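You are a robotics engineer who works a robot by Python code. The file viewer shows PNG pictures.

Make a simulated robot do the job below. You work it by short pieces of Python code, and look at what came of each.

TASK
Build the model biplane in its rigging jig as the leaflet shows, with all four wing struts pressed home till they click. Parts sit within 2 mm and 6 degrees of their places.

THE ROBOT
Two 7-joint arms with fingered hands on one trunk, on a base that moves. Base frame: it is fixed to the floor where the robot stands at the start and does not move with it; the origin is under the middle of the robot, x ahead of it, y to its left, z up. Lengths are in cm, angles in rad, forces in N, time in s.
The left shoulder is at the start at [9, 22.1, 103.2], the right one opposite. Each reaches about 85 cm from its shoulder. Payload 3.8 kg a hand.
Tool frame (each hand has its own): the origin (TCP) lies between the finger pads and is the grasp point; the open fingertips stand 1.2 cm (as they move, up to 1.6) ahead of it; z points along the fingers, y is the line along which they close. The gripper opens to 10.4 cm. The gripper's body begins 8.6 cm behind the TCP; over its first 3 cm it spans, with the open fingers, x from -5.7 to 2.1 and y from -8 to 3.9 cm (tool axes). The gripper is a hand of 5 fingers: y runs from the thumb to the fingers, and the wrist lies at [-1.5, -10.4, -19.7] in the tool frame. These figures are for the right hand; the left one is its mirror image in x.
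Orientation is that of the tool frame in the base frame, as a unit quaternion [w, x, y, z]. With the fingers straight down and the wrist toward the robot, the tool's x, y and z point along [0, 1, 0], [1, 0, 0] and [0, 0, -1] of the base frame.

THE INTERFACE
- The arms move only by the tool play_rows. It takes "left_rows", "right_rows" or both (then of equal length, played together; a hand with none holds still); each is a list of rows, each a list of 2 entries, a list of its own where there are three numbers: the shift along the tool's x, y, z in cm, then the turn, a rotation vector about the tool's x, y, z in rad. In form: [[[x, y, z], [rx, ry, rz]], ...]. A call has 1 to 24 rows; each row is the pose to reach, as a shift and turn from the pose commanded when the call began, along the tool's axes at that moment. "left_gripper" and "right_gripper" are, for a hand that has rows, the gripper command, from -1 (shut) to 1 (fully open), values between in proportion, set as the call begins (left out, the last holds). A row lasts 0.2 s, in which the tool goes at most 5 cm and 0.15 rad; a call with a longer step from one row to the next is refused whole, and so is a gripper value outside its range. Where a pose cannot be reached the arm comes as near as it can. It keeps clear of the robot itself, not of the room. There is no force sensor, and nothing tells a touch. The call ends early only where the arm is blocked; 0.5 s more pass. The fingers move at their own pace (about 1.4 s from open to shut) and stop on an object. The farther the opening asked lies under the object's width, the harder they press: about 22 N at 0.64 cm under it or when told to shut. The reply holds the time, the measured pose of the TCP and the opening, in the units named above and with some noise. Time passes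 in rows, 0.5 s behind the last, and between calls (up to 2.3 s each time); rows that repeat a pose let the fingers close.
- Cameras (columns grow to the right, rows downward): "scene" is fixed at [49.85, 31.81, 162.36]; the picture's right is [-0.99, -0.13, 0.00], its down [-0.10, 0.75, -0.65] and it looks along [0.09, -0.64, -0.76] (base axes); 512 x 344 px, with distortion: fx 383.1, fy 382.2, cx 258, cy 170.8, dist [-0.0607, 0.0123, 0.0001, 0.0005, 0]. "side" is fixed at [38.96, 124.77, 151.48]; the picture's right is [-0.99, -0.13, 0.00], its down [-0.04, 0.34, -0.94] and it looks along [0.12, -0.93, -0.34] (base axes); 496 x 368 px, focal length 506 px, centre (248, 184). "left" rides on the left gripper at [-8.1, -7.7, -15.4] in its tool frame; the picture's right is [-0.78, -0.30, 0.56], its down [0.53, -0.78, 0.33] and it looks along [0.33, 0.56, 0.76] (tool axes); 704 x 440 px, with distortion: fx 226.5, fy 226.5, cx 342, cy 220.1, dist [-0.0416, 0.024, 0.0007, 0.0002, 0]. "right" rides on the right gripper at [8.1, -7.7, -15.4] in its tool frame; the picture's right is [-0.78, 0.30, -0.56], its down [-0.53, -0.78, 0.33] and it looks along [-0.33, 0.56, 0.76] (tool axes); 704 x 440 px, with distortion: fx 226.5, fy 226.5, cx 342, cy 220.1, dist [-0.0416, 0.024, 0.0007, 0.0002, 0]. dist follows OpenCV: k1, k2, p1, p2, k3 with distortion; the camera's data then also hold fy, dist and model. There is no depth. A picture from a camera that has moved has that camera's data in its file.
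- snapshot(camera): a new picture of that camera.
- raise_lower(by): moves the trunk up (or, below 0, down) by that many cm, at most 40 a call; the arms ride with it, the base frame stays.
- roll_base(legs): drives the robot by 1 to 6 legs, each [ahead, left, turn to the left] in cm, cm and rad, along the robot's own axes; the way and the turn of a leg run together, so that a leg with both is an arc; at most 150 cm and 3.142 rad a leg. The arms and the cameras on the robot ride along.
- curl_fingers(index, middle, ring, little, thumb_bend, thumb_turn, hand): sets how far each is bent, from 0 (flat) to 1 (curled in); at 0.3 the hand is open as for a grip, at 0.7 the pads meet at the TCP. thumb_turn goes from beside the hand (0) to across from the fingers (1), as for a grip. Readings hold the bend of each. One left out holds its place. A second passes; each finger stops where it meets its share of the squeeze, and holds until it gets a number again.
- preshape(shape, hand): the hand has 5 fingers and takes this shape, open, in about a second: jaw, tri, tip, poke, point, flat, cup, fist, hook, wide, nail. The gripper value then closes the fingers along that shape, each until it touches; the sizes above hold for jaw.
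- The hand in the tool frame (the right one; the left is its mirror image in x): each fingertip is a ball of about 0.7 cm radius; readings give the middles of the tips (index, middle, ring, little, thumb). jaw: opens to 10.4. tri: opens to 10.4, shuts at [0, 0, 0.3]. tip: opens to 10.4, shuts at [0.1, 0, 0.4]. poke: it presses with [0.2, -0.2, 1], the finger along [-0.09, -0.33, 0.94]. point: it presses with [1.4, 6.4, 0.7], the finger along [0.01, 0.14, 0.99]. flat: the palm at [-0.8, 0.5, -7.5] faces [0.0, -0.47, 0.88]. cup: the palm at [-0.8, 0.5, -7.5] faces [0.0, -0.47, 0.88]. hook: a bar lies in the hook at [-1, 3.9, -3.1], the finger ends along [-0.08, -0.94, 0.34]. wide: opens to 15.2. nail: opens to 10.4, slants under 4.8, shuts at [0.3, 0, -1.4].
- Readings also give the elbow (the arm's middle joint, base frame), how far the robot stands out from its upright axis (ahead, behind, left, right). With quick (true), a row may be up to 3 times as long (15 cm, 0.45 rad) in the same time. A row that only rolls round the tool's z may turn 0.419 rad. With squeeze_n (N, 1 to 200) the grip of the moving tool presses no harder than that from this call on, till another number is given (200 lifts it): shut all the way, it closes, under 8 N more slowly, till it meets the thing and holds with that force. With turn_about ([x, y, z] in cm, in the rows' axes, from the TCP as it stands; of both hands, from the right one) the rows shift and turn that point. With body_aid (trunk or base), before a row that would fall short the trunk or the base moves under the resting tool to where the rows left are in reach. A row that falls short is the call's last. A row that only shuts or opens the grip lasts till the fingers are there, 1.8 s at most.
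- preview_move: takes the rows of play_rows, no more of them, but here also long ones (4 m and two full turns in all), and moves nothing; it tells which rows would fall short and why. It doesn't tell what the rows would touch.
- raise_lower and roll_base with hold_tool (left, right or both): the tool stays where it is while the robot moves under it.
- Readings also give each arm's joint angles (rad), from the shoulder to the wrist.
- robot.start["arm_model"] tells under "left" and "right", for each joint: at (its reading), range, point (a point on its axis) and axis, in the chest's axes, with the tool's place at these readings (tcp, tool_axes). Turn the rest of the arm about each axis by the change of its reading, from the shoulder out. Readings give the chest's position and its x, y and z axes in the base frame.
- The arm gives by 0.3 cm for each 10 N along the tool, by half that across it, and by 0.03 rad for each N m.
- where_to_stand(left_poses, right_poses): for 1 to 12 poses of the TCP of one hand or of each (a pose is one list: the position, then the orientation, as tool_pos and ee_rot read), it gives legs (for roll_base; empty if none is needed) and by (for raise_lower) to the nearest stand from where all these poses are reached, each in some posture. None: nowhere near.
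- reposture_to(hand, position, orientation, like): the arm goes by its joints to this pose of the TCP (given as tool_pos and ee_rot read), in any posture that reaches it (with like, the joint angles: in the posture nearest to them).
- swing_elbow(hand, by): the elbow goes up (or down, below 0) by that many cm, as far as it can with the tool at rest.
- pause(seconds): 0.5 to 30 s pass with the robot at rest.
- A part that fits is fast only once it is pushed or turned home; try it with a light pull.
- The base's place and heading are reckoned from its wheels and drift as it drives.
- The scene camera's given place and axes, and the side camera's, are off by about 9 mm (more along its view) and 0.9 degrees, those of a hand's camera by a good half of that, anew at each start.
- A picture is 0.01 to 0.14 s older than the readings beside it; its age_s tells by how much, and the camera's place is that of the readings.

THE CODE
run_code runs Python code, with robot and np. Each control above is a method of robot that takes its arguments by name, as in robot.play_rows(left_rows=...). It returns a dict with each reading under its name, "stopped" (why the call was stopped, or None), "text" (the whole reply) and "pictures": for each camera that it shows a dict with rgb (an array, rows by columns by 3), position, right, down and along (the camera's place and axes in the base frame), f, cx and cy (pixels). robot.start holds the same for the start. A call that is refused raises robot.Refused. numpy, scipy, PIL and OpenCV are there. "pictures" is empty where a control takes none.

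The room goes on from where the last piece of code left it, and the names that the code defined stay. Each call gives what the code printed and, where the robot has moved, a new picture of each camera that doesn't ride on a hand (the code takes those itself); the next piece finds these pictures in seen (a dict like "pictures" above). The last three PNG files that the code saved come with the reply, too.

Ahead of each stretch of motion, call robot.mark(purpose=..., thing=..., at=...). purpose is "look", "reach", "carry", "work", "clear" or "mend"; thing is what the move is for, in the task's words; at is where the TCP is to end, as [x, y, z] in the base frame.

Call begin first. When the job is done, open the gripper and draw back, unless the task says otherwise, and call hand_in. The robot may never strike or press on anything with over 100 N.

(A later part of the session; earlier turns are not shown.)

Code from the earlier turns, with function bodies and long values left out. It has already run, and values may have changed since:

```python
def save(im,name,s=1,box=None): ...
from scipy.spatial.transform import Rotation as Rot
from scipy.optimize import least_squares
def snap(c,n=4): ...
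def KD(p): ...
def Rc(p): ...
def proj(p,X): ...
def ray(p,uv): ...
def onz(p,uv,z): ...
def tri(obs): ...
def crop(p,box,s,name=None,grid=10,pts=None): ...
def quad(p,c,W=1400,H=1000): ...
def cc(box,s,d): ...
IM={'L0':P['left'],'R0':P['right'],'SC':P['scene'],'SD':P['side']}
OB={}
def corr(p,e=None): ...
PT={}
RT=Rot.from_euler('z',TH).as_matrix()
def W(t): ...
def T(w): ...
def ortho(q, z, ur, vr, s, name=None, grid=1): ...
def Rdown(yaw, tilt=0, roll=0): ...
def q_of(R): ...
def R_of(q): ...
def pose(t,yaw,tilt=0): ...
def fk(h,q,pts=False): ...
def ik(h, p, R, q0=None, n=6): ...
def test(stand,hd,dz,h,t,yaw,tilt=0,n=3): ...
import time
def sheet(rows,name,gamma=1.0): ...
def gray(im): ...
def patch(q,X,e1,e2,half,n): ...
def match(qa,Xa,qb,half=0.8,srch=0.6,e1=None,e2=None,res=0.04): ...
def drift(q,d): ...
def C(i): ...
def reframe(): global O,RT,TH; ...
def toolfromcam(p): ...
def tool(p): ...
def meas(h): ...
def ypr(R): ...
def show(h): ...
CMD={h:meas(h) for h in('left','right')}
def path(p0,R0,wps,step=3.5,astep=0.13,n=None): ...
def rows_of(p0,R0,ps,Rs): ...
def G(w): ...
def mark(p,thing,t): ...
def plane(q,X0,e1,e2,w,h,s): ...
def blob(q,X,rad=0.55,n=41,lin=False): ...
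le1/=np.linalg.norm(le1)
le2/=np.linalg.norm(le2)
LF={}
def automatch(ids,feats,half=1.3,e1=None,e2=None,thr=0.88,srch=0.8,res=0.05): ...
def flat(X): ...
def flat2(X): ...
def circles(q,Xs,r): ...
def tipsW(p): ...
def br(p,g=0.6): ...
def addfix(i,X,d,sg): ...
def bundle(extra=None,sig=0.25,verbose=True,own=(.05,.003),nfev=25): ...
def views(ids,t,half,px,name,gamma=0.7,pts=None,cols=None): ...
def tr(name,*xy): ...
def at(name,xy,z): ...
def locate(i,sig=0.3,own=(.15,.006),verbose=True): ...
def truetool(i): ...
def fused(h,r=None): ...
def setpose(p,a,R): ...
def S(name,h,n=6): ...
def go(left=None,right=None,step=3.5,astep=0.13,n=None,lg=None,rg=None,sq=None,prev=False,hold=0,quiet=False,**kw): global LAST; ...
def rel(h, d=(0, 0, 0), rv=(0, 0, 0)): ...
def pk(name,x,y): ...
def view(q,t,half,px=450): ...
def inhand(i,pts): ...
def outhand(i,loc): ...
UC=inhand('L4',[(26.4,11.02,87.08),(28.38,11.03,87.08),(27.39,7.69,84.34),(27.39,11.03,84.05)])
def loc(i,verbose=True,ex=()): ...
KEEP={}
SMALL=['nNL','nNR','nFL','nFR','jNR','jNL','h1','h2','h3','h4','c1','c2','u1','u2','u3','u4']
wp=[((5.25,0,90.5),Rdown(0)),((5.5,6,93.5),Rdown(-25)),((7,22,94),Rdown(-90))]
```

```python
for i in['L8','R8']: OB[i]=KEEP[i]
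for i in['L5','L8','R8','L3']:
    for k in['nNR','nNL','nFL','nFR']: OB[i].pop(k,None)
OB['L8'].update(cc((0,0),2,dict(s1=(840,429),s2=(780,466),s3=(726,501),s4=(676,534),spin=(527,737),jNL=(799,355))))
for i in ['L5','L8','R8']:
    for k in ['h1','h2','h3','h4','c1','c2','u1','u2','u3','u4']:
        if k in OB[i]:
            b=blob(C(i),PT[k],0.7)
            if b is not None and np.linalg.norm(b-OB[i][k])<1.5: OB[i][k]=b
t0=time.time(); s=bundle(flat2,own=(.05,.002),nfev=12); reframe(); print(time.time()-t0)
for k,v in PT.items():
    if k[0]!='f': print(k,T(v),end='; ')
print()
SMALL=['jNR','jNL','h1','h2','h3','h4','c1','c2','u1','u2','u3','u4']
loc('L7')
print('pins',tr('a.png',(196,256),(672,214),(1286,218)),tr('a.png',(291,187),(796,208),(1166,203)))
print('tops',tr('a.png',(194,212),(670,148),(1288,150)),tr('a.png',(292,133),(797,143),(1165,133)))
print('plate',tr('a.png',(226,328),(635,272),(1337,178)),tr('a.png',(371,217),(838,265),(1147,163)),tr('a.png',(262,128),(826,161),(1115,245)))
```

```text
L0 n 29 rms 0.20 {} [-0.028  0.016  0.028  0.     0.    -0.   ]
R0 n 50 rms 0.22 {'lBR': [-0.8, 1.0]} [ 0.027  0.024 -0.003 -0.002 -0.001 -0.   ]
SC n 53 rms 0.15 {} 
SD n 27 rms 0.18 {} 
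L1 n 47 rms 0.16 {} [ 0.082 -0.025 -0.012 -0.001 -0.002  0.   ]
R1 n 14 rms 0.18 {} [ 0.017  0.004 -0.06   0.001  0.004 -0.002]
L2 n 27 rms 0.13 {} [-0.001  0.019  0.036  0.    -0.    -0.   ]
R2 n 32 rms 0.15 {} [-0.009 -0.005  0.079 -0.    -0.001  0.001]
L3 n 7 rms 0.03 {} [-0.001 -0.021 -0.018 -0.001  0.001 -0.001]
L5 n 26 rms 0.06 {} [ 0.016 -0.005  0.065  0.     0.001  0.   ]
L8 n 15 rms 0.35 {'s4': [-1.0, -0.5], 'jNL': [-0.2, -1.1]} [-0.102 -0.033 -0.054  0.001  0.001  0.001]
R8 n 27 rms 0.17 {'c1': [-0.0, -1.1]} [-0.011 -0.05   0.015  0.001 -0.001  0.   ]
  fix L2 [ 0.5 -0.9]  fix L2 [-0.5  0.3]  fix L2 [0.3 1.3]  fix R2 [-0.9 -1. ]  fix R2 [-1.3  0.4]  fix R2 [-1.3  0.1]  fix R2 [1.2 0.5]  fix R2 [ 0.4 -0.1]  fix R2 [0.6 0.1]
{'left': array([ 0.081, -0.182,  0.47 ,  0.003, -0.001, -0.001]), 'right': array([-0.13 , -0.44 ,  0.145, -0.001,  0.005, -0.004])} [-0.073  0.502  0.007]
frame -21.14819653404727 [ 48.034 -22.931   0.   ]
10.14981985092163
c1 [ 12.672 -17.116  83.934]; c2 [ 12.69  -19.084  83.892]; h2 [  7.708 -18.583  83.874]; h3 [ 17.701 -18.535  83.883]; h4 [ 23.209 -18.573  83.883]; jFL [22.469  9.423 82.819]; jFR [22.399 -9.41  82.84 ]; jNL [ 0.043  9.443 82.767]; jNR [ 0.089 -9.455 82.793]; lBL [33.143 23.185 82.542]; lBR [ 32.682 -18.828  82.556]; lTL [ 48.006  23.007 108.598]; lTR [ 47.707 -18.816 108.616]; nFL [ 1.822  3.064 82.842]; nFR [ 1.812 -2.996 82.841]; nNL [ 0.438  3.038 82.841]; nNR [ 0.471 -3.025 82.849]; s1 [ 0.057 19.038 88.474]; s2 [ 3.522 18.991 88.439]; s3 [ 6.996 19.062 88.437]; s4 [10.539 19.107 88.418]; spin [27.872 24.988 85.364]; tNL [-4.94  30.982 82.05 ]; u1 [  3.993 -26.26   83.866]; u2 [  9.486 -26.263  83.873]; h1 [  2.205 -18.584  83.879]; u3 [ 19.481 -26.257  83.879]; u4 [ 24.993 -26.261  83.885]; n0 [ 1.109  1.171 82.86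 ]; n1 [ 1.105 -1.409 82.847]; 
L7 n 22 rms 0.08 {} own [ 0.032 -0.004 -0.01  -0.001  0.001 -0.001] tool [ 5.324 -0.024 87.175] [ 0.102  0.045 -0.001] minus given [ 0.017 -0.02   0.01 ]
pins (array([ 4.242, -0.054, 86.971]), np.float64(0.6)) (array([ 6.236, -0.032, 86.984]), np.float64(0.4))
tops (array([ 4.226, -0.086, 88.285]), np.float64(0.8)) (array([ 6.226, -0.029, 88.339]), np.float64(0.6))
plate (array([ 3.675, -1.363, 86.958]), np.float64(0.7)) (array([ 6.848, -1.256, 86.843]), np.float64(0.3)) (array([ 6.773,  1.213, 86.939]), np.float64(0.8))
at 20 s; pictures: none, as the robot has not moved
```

```python
mark('reach','lower wing',(12.68,-18.15,83.8))
LAST=robot.preshape(shape='tri',hand='right')
print(LAST['right_fingertips'])
CMD['right']=fused('right'); print(T(CMD['right'][0]),ypr(CMD['right'][1]))
go(right=[((12.68,-18.15,88),Rdown(90)),((12.68,-18.15,83.8),Rdown(90))],step=1.3,rg=G(6.0))
S('R9','right');S('L9','left');loc('R9');loc('L9')
print(LAST['right_fingertips'])
tp=[[t] for t in T(truetool('R9')[0]+IM['R9']['tips']@truetool('R9')[1].T)[[0,1,4]]]; print(tp)
views(['R9','L9'],(12.68,-18.15,83.8),5,700,'a.png',pts=tp+[[T(PT[k])] for k in('c1','c2')])
```

```text
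[[0.86, 5.71, 0.27], [-0.84, 5.91, 0.4], [-2.53, -0.71, -5.4], [-3.68, -0.99, -5.68], [0.04, -5.97, 0.19]]
[ 12.714 -18.019  92.881] [89.791 -0.079  0.36 ]
right T [ 12.87  -18.182  83.791] ypr [89.74  0.17 -0.28] err [ 0.19  -0.032 -0.009] [-0.17 -0.28 -0.26] w 6.05 q [ 1.22  0.77 -0.65  1.58  1.64 -1.62 -0.95]
R9 n 23 rms 0.18 {} own [-0.013 -0.027 -0.002  0.     0.     0.   ] tool [ 12.842 -18.17   83.79 ] [89.758  0.192 -0.276] minus given [-0.028  0.011 -0.001]
L9 n 10 rms 0.27 {} own [-0.036 -0.012  0.001  0.001  0.001  0.001] tool [ 6.934 22.003 93.835] [-89.688  -0.33    0.05 ] minus given [ 0.044 -0.005  0.027]
[[0.75, 3.76, 0.42], [-0.71, 3.8, 0.4], [-2.49, -0.73, -5.46], [-3.6, -0.82, -6.22], [-0.02, -3.85, 0.29]]
[[array([ 12.11 , -14.408,  83.354])], [array([ 13.57 , -14.375,  83.381])], [array([ 12.847, -22.021,  83.513])]]
at 24 s; pictures: scene, side, a.png
```

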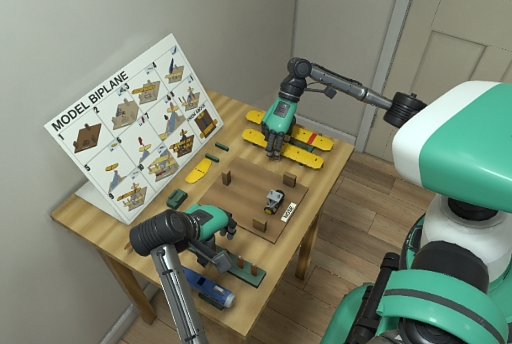

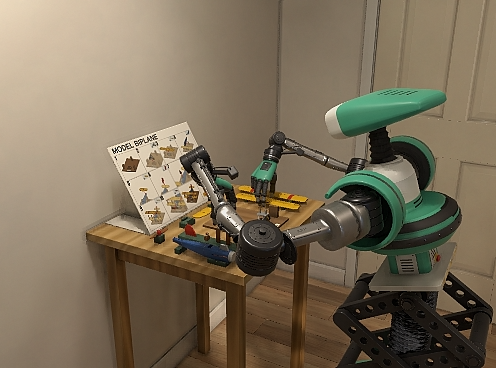

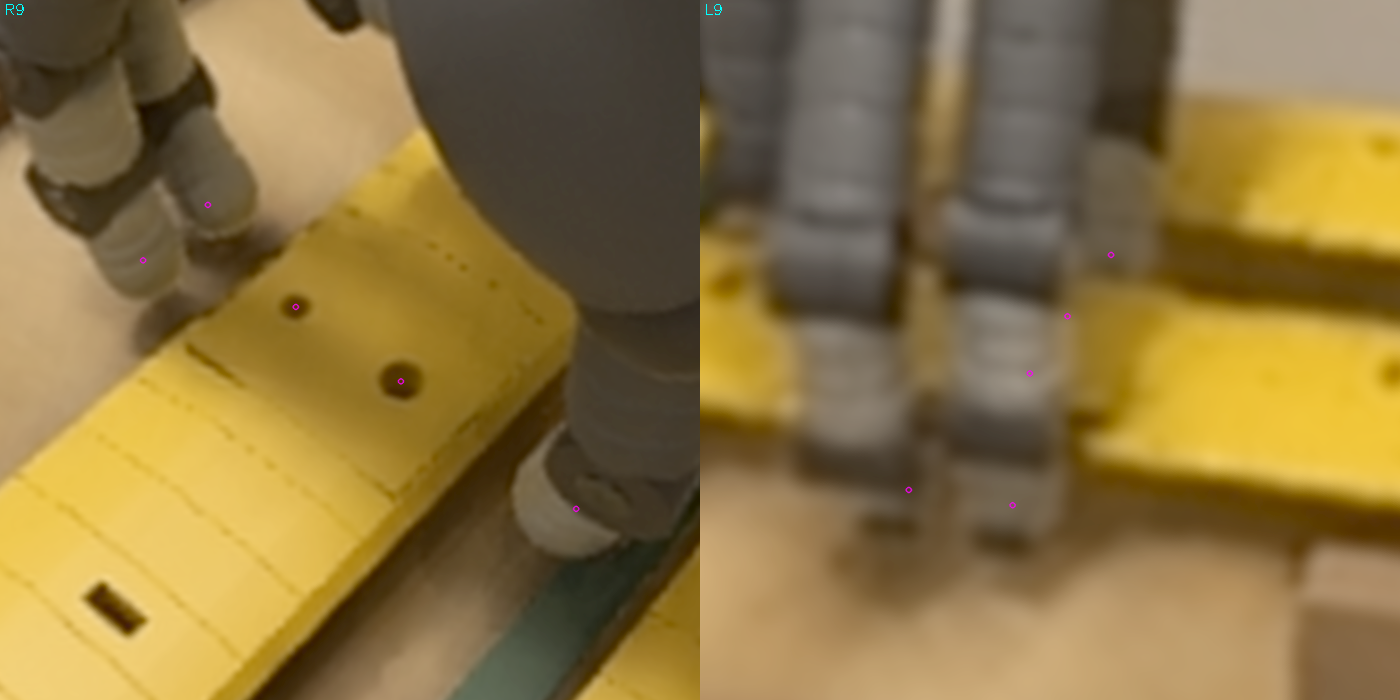

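```python
go(right=[rel('right',(-0.14,0.0,0),(0.15,0.25,0.25))],n=1,hold=4,rg=-1,sq=12)
S('R10','right');loc('R10',ex=('h1','h2','h3','h4','c1','c2'))
print(LAST['right_fingertips'])
for k in ['h1','h2','c1','c2']:
    b=blob(C('R10'),PT[k],0.6); print(k,T(onz(C('R10'),b,83.89))[0],T(onz(C('R9'),blob(C('R9'),PT[k],0.6),83.89))[0])
tp=[[t] for t in T(truetool('R10')[0]+IM['R10']['tips']@truetool('R10')[1].T)[[0,1,4]]]; print(tp)
views(['R10'],(11.68,-18.15,83.8),6,800,'a.png',pts=tp+[[T(PT[k])] for k in('c1','c2','h2')])
```

```text
right T [ 12.653 -18.235  83.787] ypr [90.24 -0.19 -0.03] err [ 0.113 -0.085 -0.013] [ 0.04 -0.28 -0.01] w 4.02 q [ 1.22  0.77 -0.64  1.58  1.66 -1.63 -0.96]
R10 n 20 rms 0.18 {} own [ 0.007  0.004  0.018 -0.001 -0.    -0.   ] tool [ 12.661 -18.216  83.778] [90.25  -0.218 -0.016] minus given [ 0.009  0.019 -0.009]
[[0.92, 2.72, 0.41], [-0.97, 2.57, 0.46], [-2.54, -0.68, -5.76], [-3.66, -0.87, -6.38], [-0.02, -2.92, 0.33]]
h1 [  2.227 -18.712  83.89 ] [  2.225 -18.596  83.89 ]
h2 [  7.711 -18.702  83.89 ] [  7.701 -18.59   83.89 ]
c1 [ 12.634 -17.135  83.89 ] [ 12.607 -17.085  83.89 ]
c2 [ 12.683 -19.215  83.89 ] [ 12.681 -19.086  83.89 ]
[[array([ 11.73 , -15.499,  83.378])], [array([ 13.62 , -15.64 ,  83.328])], [array([ 12.694, -21.135,  83.437])]]
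at 26 s; pictures: scene, side, a.png
```

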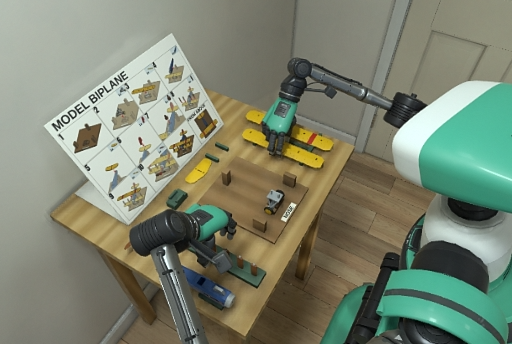

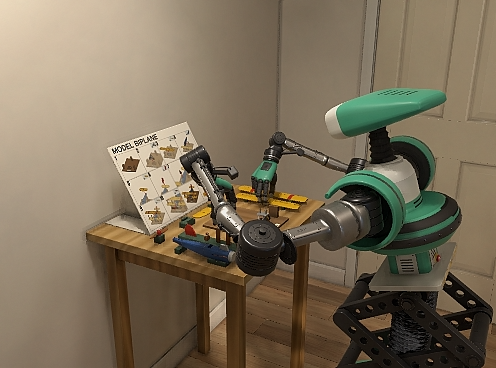

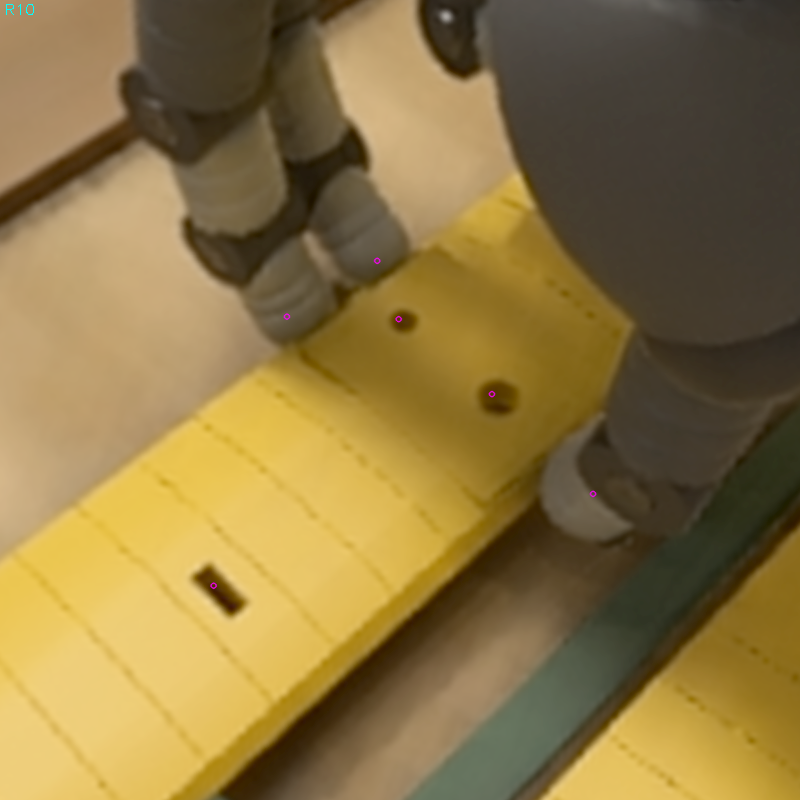

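```python
SMALL=['jNR','jNL','u1','u2','u3','u4']
LW0={'c1':(12.66,-17.19,83.89),'c2':(12.68,-19.2,83.89),'h1':(2.21,-18.70,83.88),'h2':(7.70,-18.70,83.88),'h3':(17.7,-18.69,83.88),'h4':(23.2,-18.69,83.88)}
LWh={k:inhand('R10',v) for k,v in LW0.items()}; print(LWh)
mark('carry','lower wing',(5.2,-0.04,87.45))
wp=[((12.66,-18.2,86.5),Rdown(90)),((11.5,-15.5,90.5),Rdown(76)),((6.2,-2.5,91.3),Rdown(10)),((5.2,-0.04,89.4),Rdown(0))]
if go(right=wp,step=2.5,astep=0.11,prev=True):
    go(right=wp,step=2.5,astep=0.11)
    S('R11','right');S('L11','left');S('SC11','scene');loc('R11');loc('L11')
    pr={k:outhand('R11',v) for k,v in LWh.items()}; print(pr)
    save(br(IM['R11'],0.8),'r.png',2)
    a=ortho(C('R11'),pr['c1'][2],(1,9.5),(-14,14),50);b=ortho(C('L11'),pr['c1'][2],(1,9.5),(-14,14),50)
    sheet([[a],[b]],'a.png',0.8)
```

```text
{'c1': array([-0.003,  1.027, -0.108]), 'c2': array([-0.014, -0.983, -0.116]), 'h1': array([10.453, -0.438, -0.106]), 'h2': array([ 4.963, -0.462, -0.105]), 'h3': array([-5.037, -0.495, -0.102]), 'h4': array([-10.537,  -0.519,  -0.101])}
19 every row is in reach
right T [ 5.203 -0.006 89.25 ] ypr [ 0.04 -0.56 -0.09] err [ 0.003  0.034 -0.15 ] [-0.09 -0.56  0.04] w 3.7 q [ 1.61  0.47 -1.18  2.15  0.84 -1.89  1.39]
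R11 n 20 rms 0.08 {} own [-0.082 -0.048 -0.038 -0.002 -0.    -0.001] tool [ 5.232  0.114 89.258] [ 0.067 -0.679 -0.044] minus given [0.029 0.12  0.008]
L11 n 10 rms 0.27 {} own [-0.039 -0.008  0.009  0.002  0.001  0.001] tool [ 6.962 22.015 93.79 ] [-89.708  -0.318   0.023] minus given [ 0.051 -0.001  0.019]
{'c1': array([ 6.258,  0.112, 89.378]), 'c2': array([ 4.248,  0.098, 89.362]), 'h1': array([ 4.781, 10.567, 89.351]), 'h2': array([ 4.764,  5.077, 89.354]), 'h3': array([ 4.742, -4.923, 89.358]), 'h4': array([  4.724, -10.423,  89.361])}
at 30 s; pictures: scene, side, r.png, a.png
```

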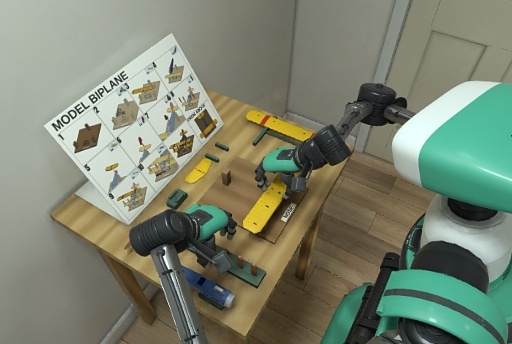

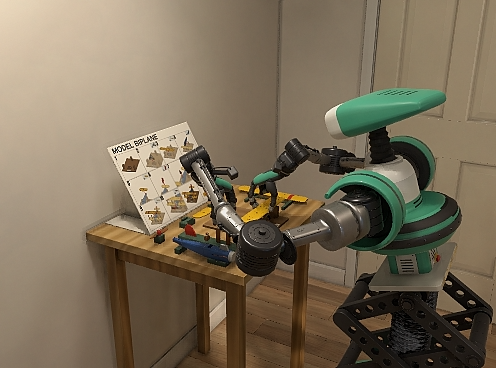

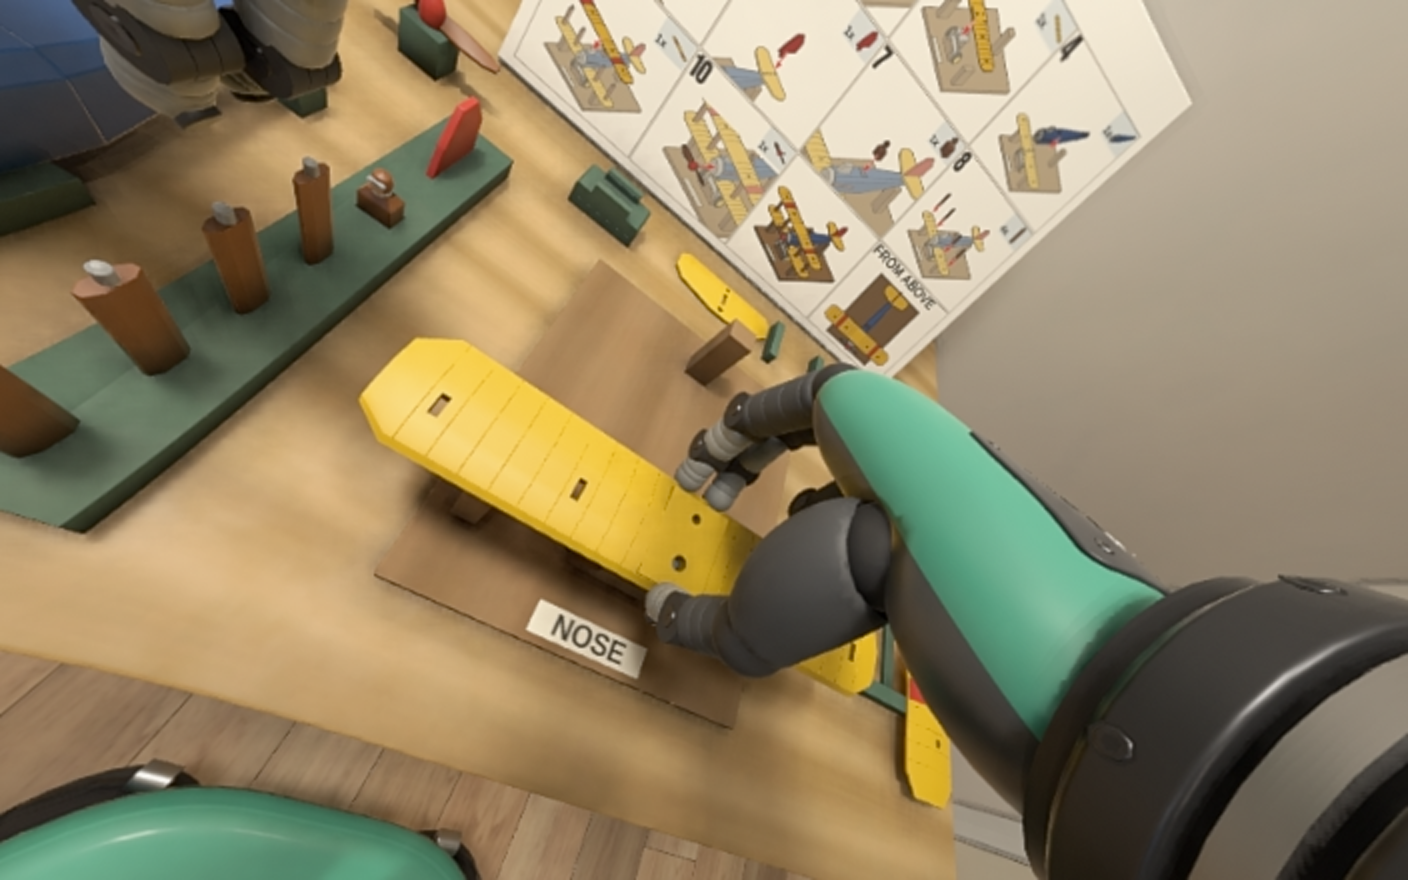

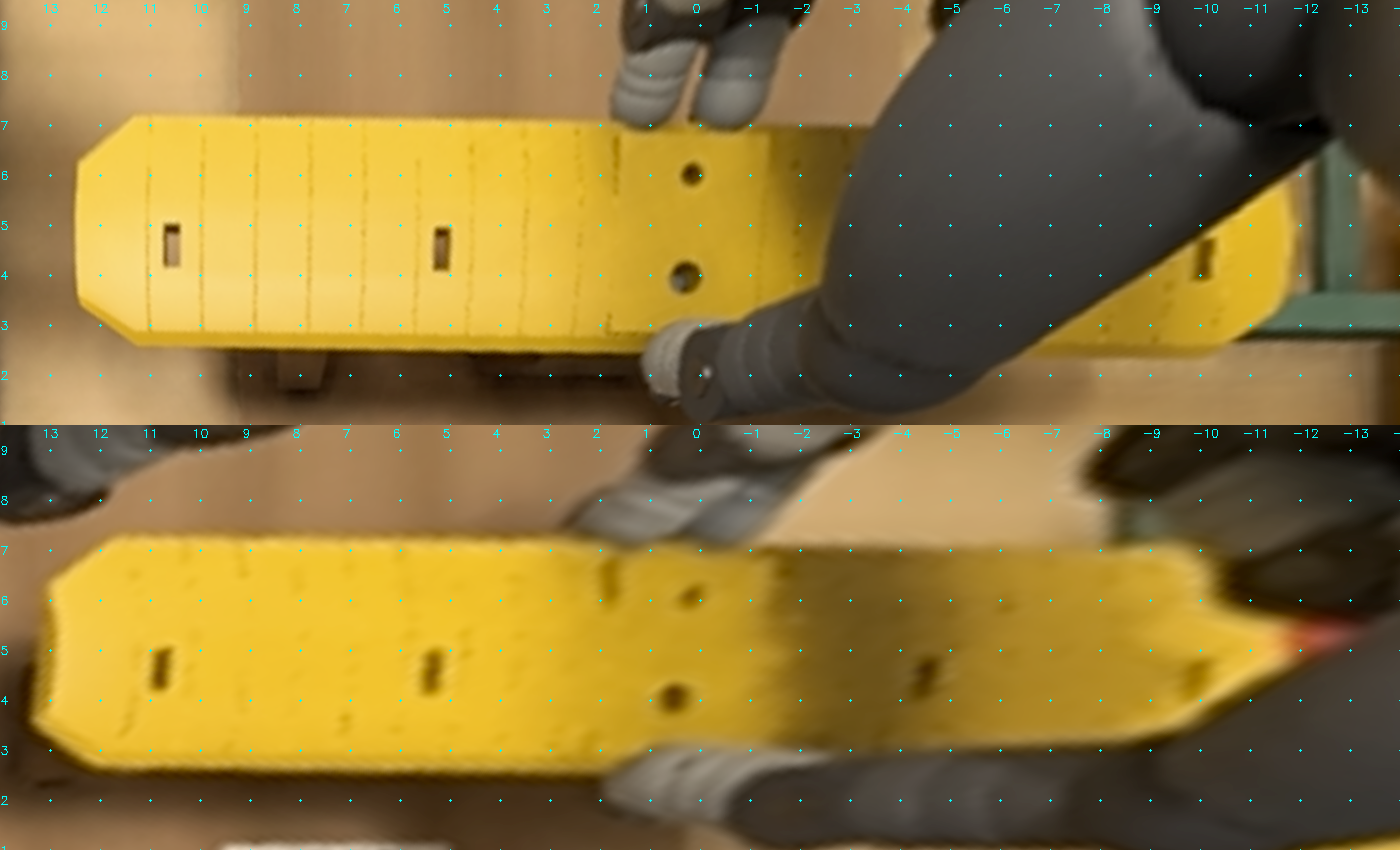

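```python
views(['R2','L5','L1','R9','R1','R0'],(1.5,-18.15,83.6),3.2,480,'a.png',cols=3)
views(['R11','L11','SC11'],(5,11,89.2),3.2,480,'b.png')
views(['R11','L11','SC11'],(5,0,89.0),4,480,'c.png')
```

```text
at 30 s; pictures: a.png, b.png, c.png
```

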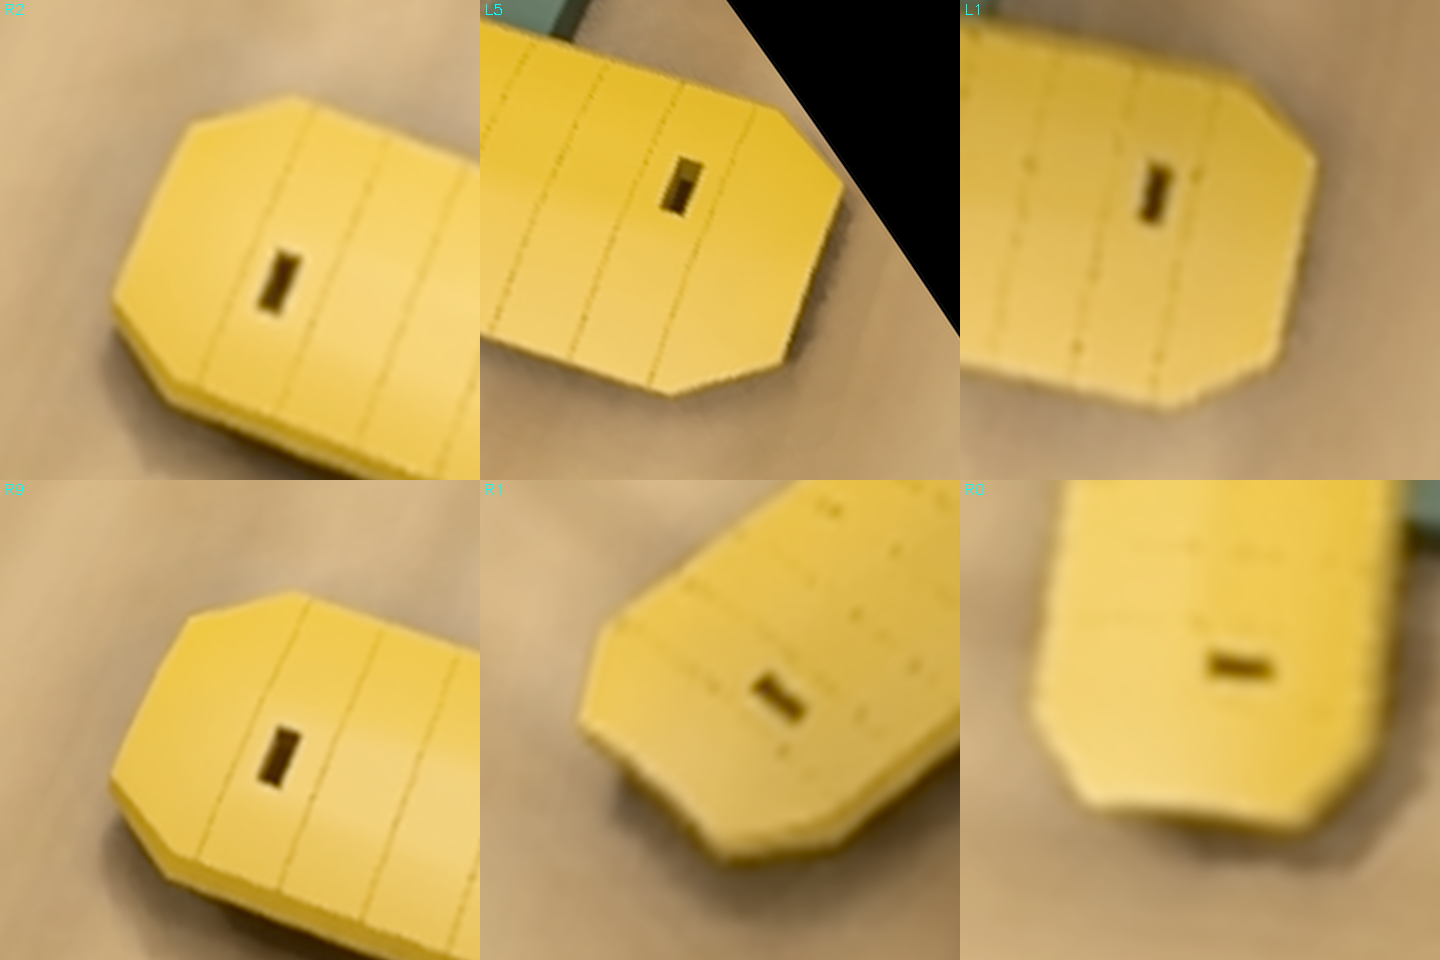

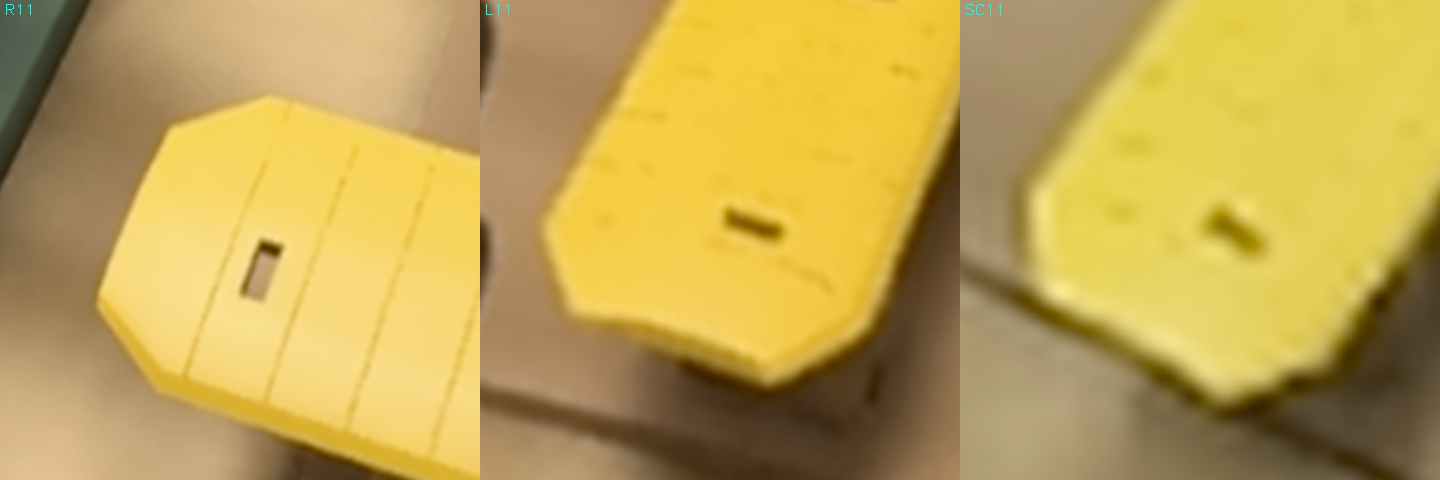

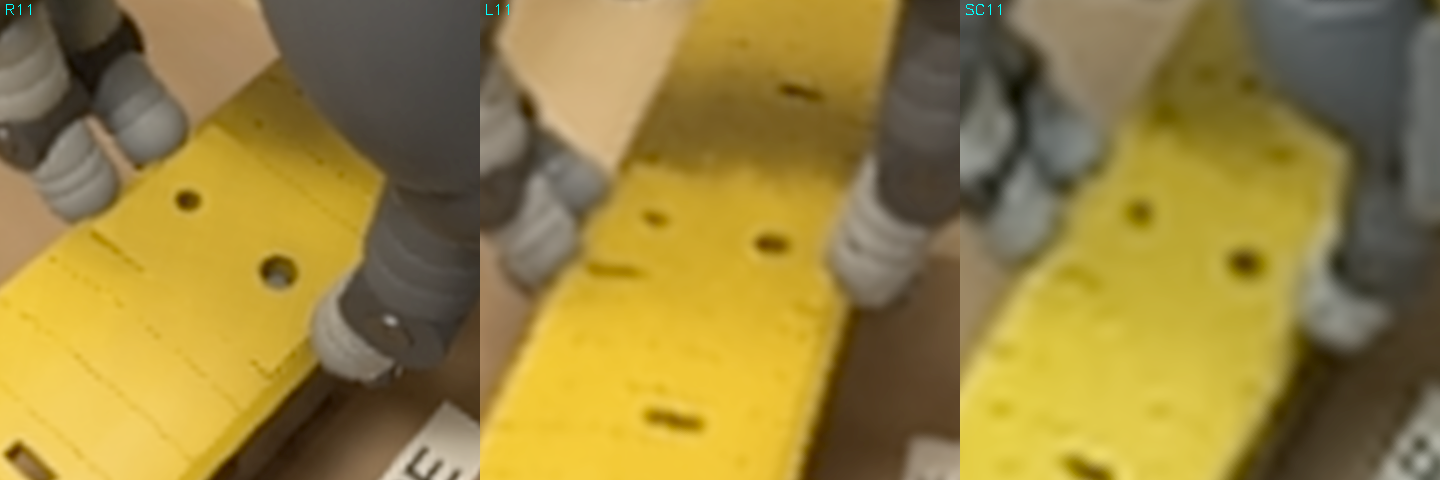

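```python
A='a.png'
cor={'A':tr(A,(294,95),(670,396),(1166,409),(293,591),(607,622),(1031,712)),'B':tr(A,(190,124),(783,364),(1277,364),(190,617),(578,719),(1087,808)),'Cc':tr(A,(111,297),(845,185),(1317,160),(109,778))}
print(cor)
def towing(t): return np.array([t[1]+18.10,-(t[0]-12.69),t[2]-83.89])
LWM={k:towing(v[0]) for k,v in cor.items()}
LWM.update(c1=np.array([0.99,0,0]),c2=np.array([-0.99,0,0]),h1=np.array([-0.48,10.49,-0.01]),h2=np.array([-0.48,4.99,-0.01]),h3=np.array([-0.48,-5.0,-0.01]),h4=np.array([-0.48,-10.5,-0.01]))
def fit(model,obs,t0,rv0=(0,0,0),prior=(2,2,2,20,20,20),verbose=True):
    # obs: list of (key, camera, pixel, sigma); pose in the jig frame, turn as rotation vector in degrees
    x0=np.r_[t0,rv0].astype(float)
    def f(x,rep=False):
        R=Rot.from_rotvec(np.radians(x[3:])).as_matrix(); r=[]
        for k,q,uv,sg in obs:
            d=proj(q,W(x[:3]+R@model[k]))[0]-uv; r.append(d/sg)
            if rep: print(k,q['cam'][0:2],d.round(2),end=' ')
        return np.r_[np.concatenate(r),(x-x0)/np.array(prior)]
    s=least_squares(f,x0,loss='soft_l1',f_scale=1.5)
    if verbose:
        f(s.x,True); print(); print('pose',s.x,'sd',np.sqrt(np.diag(np.linalg.inv(s.jac.T@s.jac))))
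    return s.x
def ob(name,k,x,y,sg=0.3):
    q,uv,i=pk(name,x,y); return (k,q,uv,sg)
def obz(i,k,t,sg=0.3): return (k,C(i),proj(C(i),W(t))[0],sg)
def obb(i,k,t,rad=0.65,sg=0.3): return (k,C(i),blob(C(i),W(t),rad),sg)
zz=pr['c1'][2]
obs=[ob('b.png','A',270,96),ob('b.png','B',169,127),ob('b.png','Cc',96,299),ob('b.png','h1',261,271),ob('b.png','A',543,228),ob('b.png','B',571,310),ob('b.png','h1',754,224),ob('b.png','h1',1235,233,.5),
 ob('c.png','c1',188,200),ob('c.png','c2',278,272),ob('c.png','c1',656,218),ob('c.png','c2',772,243),ob('c.png','h2',674,419),ob('c.png','h3',801,93),ob('c.png','c1',1139,212,.5),ob('c.png','c2',1245,263,.5),
 obz('R11','h2',(4.54,5.16,zz)),obz('R11','h4',(4.32,-10.1,zz),.5),obb('L11','h4',(4.4,-9.9,zz),.8)]
x=fit(LWM,obs,(5,0.1,89.3))
```

```text
{'A': (array([  1.428, -15.884,  83.459]), np.float64(0.7)), 'B': (array([  0.182, -16.787,  83.383]), np.float64(1.0)), 'Cc': (array([  0.199, -19.533,  83.558]), np.float64(0.4))}
A ri [0.28 0.03] B ri [-0.25 -0.05] Cc ri [ 0.18 -0.44] h1 ri [-0.2  -0.15] A le [-0.16 -0.23] B le [0.3 0.3] h1 le [0.15 0.31] h1 sc [ 0.08 -0.19] c1 ri [0.1 0.3] c2 ri [0.32 0.22] c1 le [ 0.33 -0.08] c2 le [ 0.28 -0.15] h2 le [0.15 0.13] h3 le [-0.07 -0.  ] c1 sc [0.18 0.02] c2 sc [ 0.29 -0.22] h2 ri [-0.02  0.26] h4 ri [ 0.16 -0.36] h4 le [-1.53  2.81] 
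pose [ 5.037  0.114 89.232  0.024 -5.847 -0.586] sd [0.014 0.01  0.02  0.159 0.727 0.095]
at 30 s; pictures: none, as the robot has not moved
```

```python
def shiftto(h,x,xt):
    # waypoint that takes the held thing from pose x to pose xt (jig frame)
    Rx=Rot.from_rotvec(np.radians(x[3:])).as_matrix(); Rt=Rot.from_rotvec(np.radians(np.array(xt[3:],float))).as_matrix(); D=Rt@Rx.T
    p,R=CMD[h]; return (np.array(xt[:3])+D@(T(p)-x[:3]),D@RT.T@R)
def poseh(i,x):
    a,R=truetool(i); return (W(x[:3])-a)@R, R.T@RT@Rot.from_rotvec(np.radians(x[3:])).as_matrix()
def posew(i,ph):
    a,R=truetool(i); return np.r_[T(a+R@ph[0]),np.degrees(Rot.from_matrix(RT.T@R@ph[1]).as_rotvec())]
def mpts(model,x):
    R=Rot.from_rotvec(np.radians(x[3:])).as_matrix(); return {k:x[:3]+R@v for k,v in model.items()}
PH=poseh('R11',x)
wp=[shiftto('right',x,(5.235,-0.04,89.05,0,-0.5,0))]
if go(right=wp,n=3,prev=True):
    go(right=wp,n=3)
    S('R12','right');S('L12','left');S('SC12','scene');loc('R12');loc('L12')
    x=posew('R12',PH); print(x); m=mpts(LWM,x)
    pts=[[v] for v in m.values()]
    views(['R12','L12','SC12'],(5,11,89.0),3.2,480,'b.png',pts=pts)
    views(['R12','L12','SC12'],(5.2,0,88.5),4,480,'c.png',pts=pts)
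```

```text
3 every row is in reach
right T [ 5.356 -0.224 89.186] ypr [0.55 5.29 0.08] err [-0.058 -0.033 -0.015] [ 0.08 -0.06 -0.05] w 3.7 q [ 1.69  0.49 -1.21  2.08  1.   -1.83  1.39]
R12 n 18 rms 0.09 {} own [-0.083 -0.078  0.025 -0.002 -0.    -0.001] tool [ 5.439 -0.109 89.149] [0.571 5.164 0.132] minus given [ 0.082  0.115 -0.037]
L12 n 11 rms 0.31 {'jNL': [-0.9, -1.0]} own [-0.026  0.009  0.014  0.001  0.001  0.   ] tool [ 6.935 22.033 93.818] [-89.697  -0.291   0.074] minus given [0.064 0.008 0.011]
[ 5.241 -0.111 89.144  0.162 -0.002 -0.097]
at 31 s; pictures: scene, side, b.png, c.png
```

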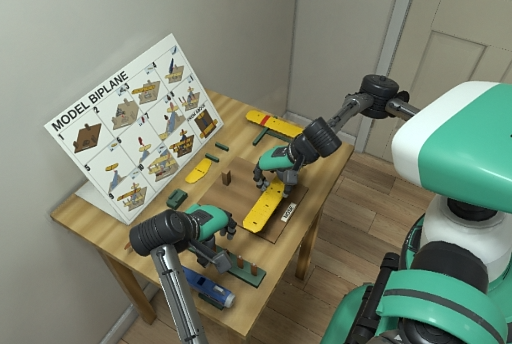

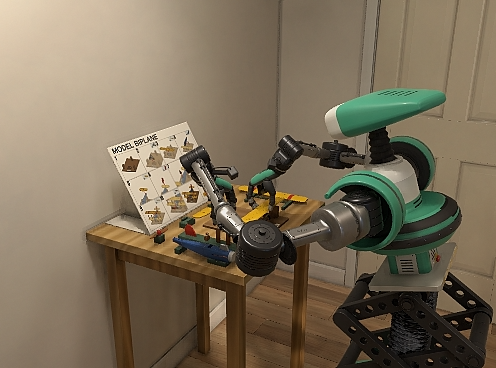

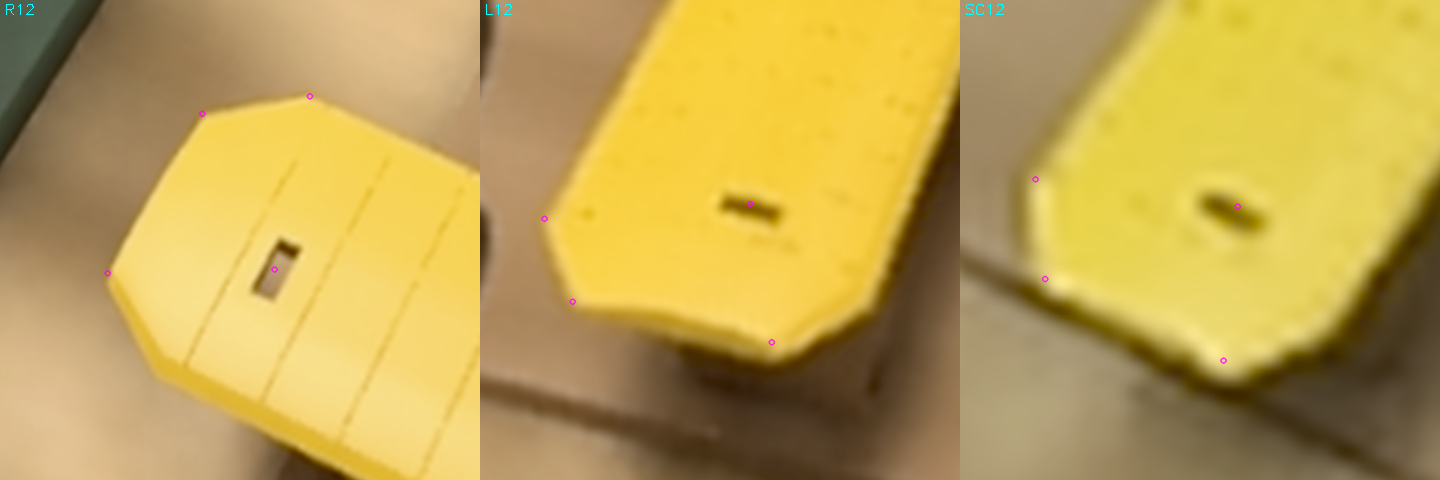

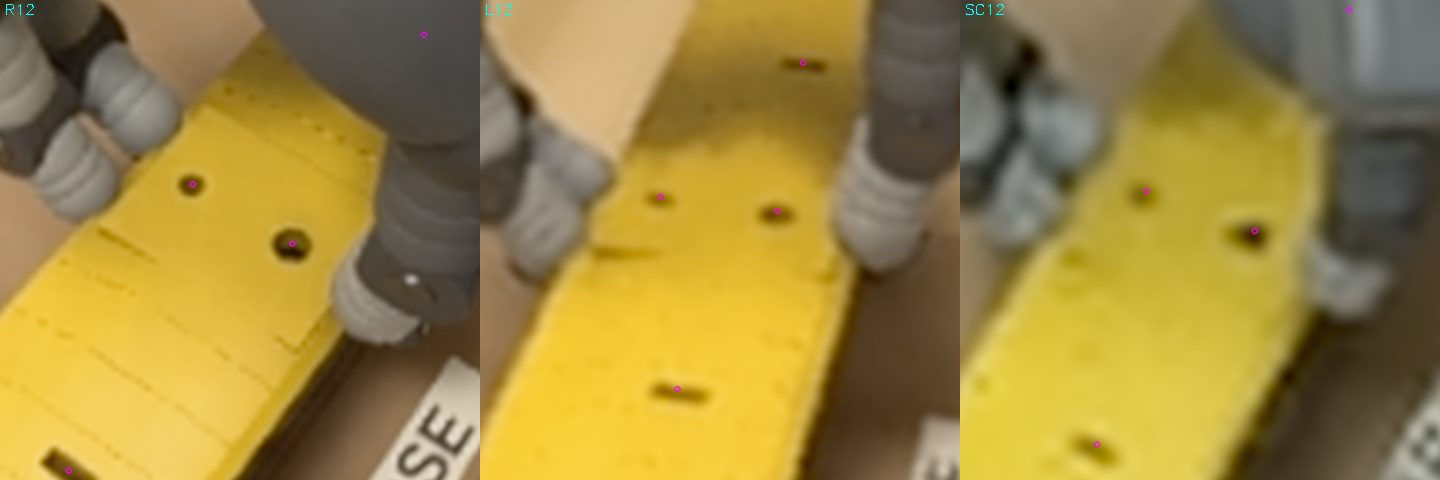

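```python
go(right=[rel('right',(0,0.06,-0.2)),rel('right',(0,0.06,-1.05))],n=5)
S('R13','right');S('L13','left');loc('R13');loc('L13')
x=posew('R13',PH); print(x); m=mpts(LWM,x)
pts=[[v] for v in m.values()]
views(['R13','L13'],(5.2,1,88.2),5,700,'c.png',pts=pts)
```

```text
right T [ 5.465 -0.221 88.037] ypr [0.49 5.27 0.06] err [ 0.051 -0.089 -0.115] [ 0.05 -0.07 -0.1 ] w 3.73 q [ 1.72  0.51 -1.28  2.09  1.01 -1.77  1.42]
R13 n 17 rms 0.07 {} own [-0.131 -0.073 -0.035 -0.001  0.    -0.   ] tool [ 5.474 -0.055 88.015] [0.516 5.233 0.093] minus given [ 0.009  0.166 -0.022]
L13 n 10 rms 0.27 {} own [-0.03  -0.001  0.029  0.001  0.     0.001] tool [ 6.934 22.018 93.848] [-89.704  -0.325   0.028] minus given [ 0.047 -0.003 -0.009]
[ 5.277 -0.057 88.009  0.122  0.066 -0.15 ]
at 32 s; pictures: scene, side, c.png
```

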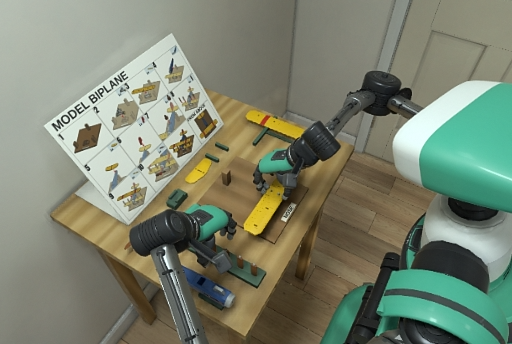

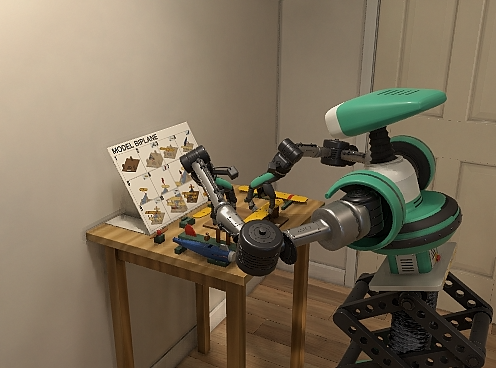

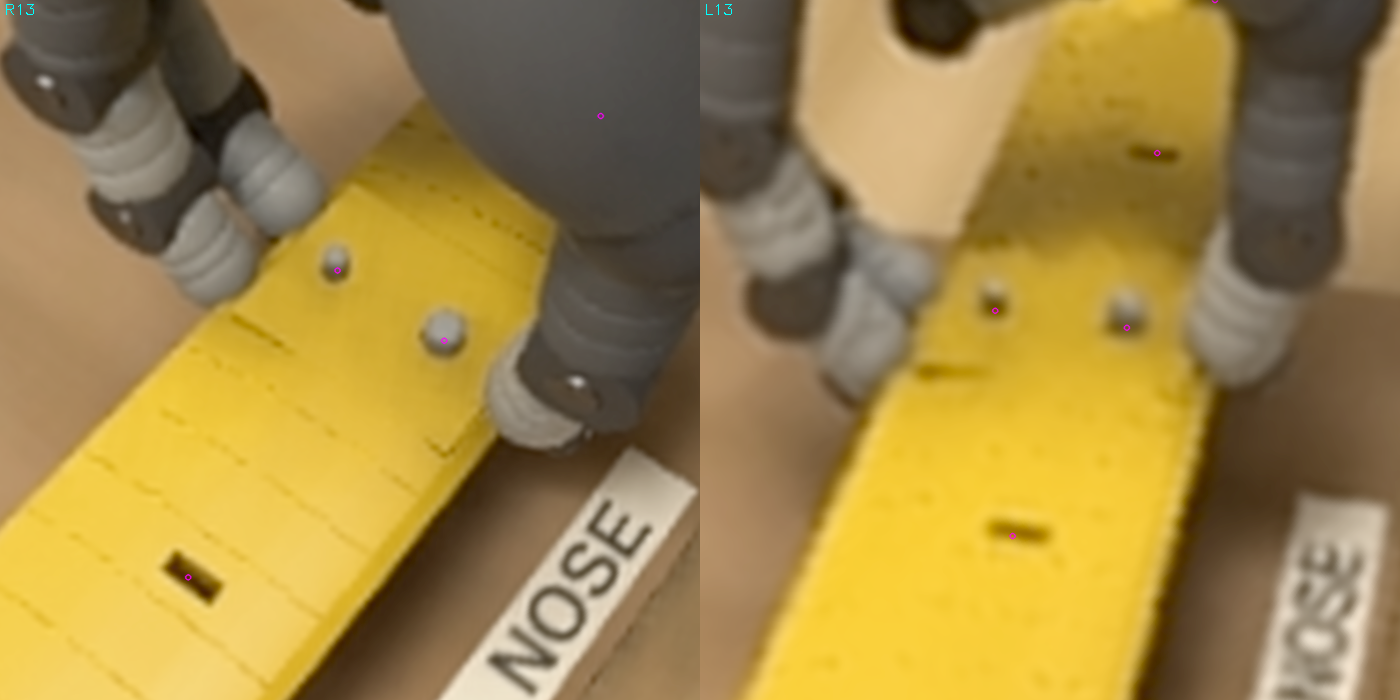

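```python
go(right=[rel('right',(-0.03,0.0,-0.5),(0,0,0.1))],n=3)
S('R14','right');loc('R14'); x=posew('R14',PH); print(x)
for k,t in mpts(LWM,x).items():
    if k in('h1','h2'): print(k,t,T(onz(C('R14'),blob(C('R14'),W(t),0.65),t[2])))
mark('clear','lower wing',(5.4,-0.2,87.6))
go(right=[rel('right')],n=1,rg=G(6.2))
S('R15','right');S('L15','left');loc('R15');loc('L15')
m=mpts(LWM,np.array([5.235,-0.04,87.53,0,0,0]))
for k in('h1','h2','h3','h4'):
    o=[(C(i),blob(C(i),W(m[k]),0.7)) for i in ['R15','L15']]
    if k in('h1','h2'): X,res=tri(o); print(k,T(X),res)
    print(k,[T(onz(q,uv,87.53))[0] for q,uv in o if uv is not None])
views(['R15','L15'],(5.2,1,87.5),6,700,'c.png',pts=[[v] for v in m.values()])
```

```text
right T [ 5.533 -0.101 87.703] ypr [0.52 5.3  0.06] err [0.148 0.03  0.051] [ 0.06 -0.05 -0.18] w 3.71 q [ 1.71  0.51 -1.28  2.09  1.   -1.77  1.42]
R14 n 17 rms 0.06 {} own [-0.068 -0.057 -0.011 -0.     0.    -0.   ] tool [ 5.555 -0.005 87.689] [0.516 5.274 0.092] minus given [ 0.022  0.096 -0.014]
[ 5.358 -0.007 87.683  0.121  0.108 -0.149]
h1 [ 4.905 10.484 87.697] [[ 4.947 10.465 87.697]]
h2 [ 4.891  4.984 87.685] [[ 4.892  4.971 87.685]]
right T [ 5.535 -0.104 87.703] ypr [0.52 5.3  0.06] err [0.15  0.028 0.052] [ 0.06 -0.05 -0.18] w 6.16 q [ 1.71  0.51 -1.28  2.09  1.   -1.77  1.42]
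R15 n 16 rms 0.06 {} own [-0.062 -0.052 -0.011 -0.001  0.    -0.   ] tool [ 5.557 -0.018 87.693] [0.524 5.269 0.079] minus given [ 0.023  0.086 -0.01 ]
L15 n 10 rms 0.28 {} own [-0.031  0.     0.026  0.002  0.     0.001] tool [ 6.937 22.018 93.845] [-89.697  -0.31    0.024] minus given [ 0.047  0.003 -0.009]
h1 [ 4.755 10.453 87.578] [array([-0.2,  0.3]), array([-0.2,  0.1])]
h1 [array([ 4.798, 10.46 , 87.53 ]), array([ 4.742, 10.419, 87.53 ])]
h2 [ 4.793  4.979 87.568] [array([ 0.2, -0.2]), array([ 0.1, -0.1])]
h2 [array([ 4.783,  4.974, 87.53 ]), array([ 4.825,  4.927, 87.53 ])]
h3 [array([ 4.819, -4.991, 87.53 ])]
h4 [array([  5.076, -10.29 ,  87.53 ]), array([  4.494, -10.797,  87.53 ])]
at 35 s; pictures: scene, side, c.png
```

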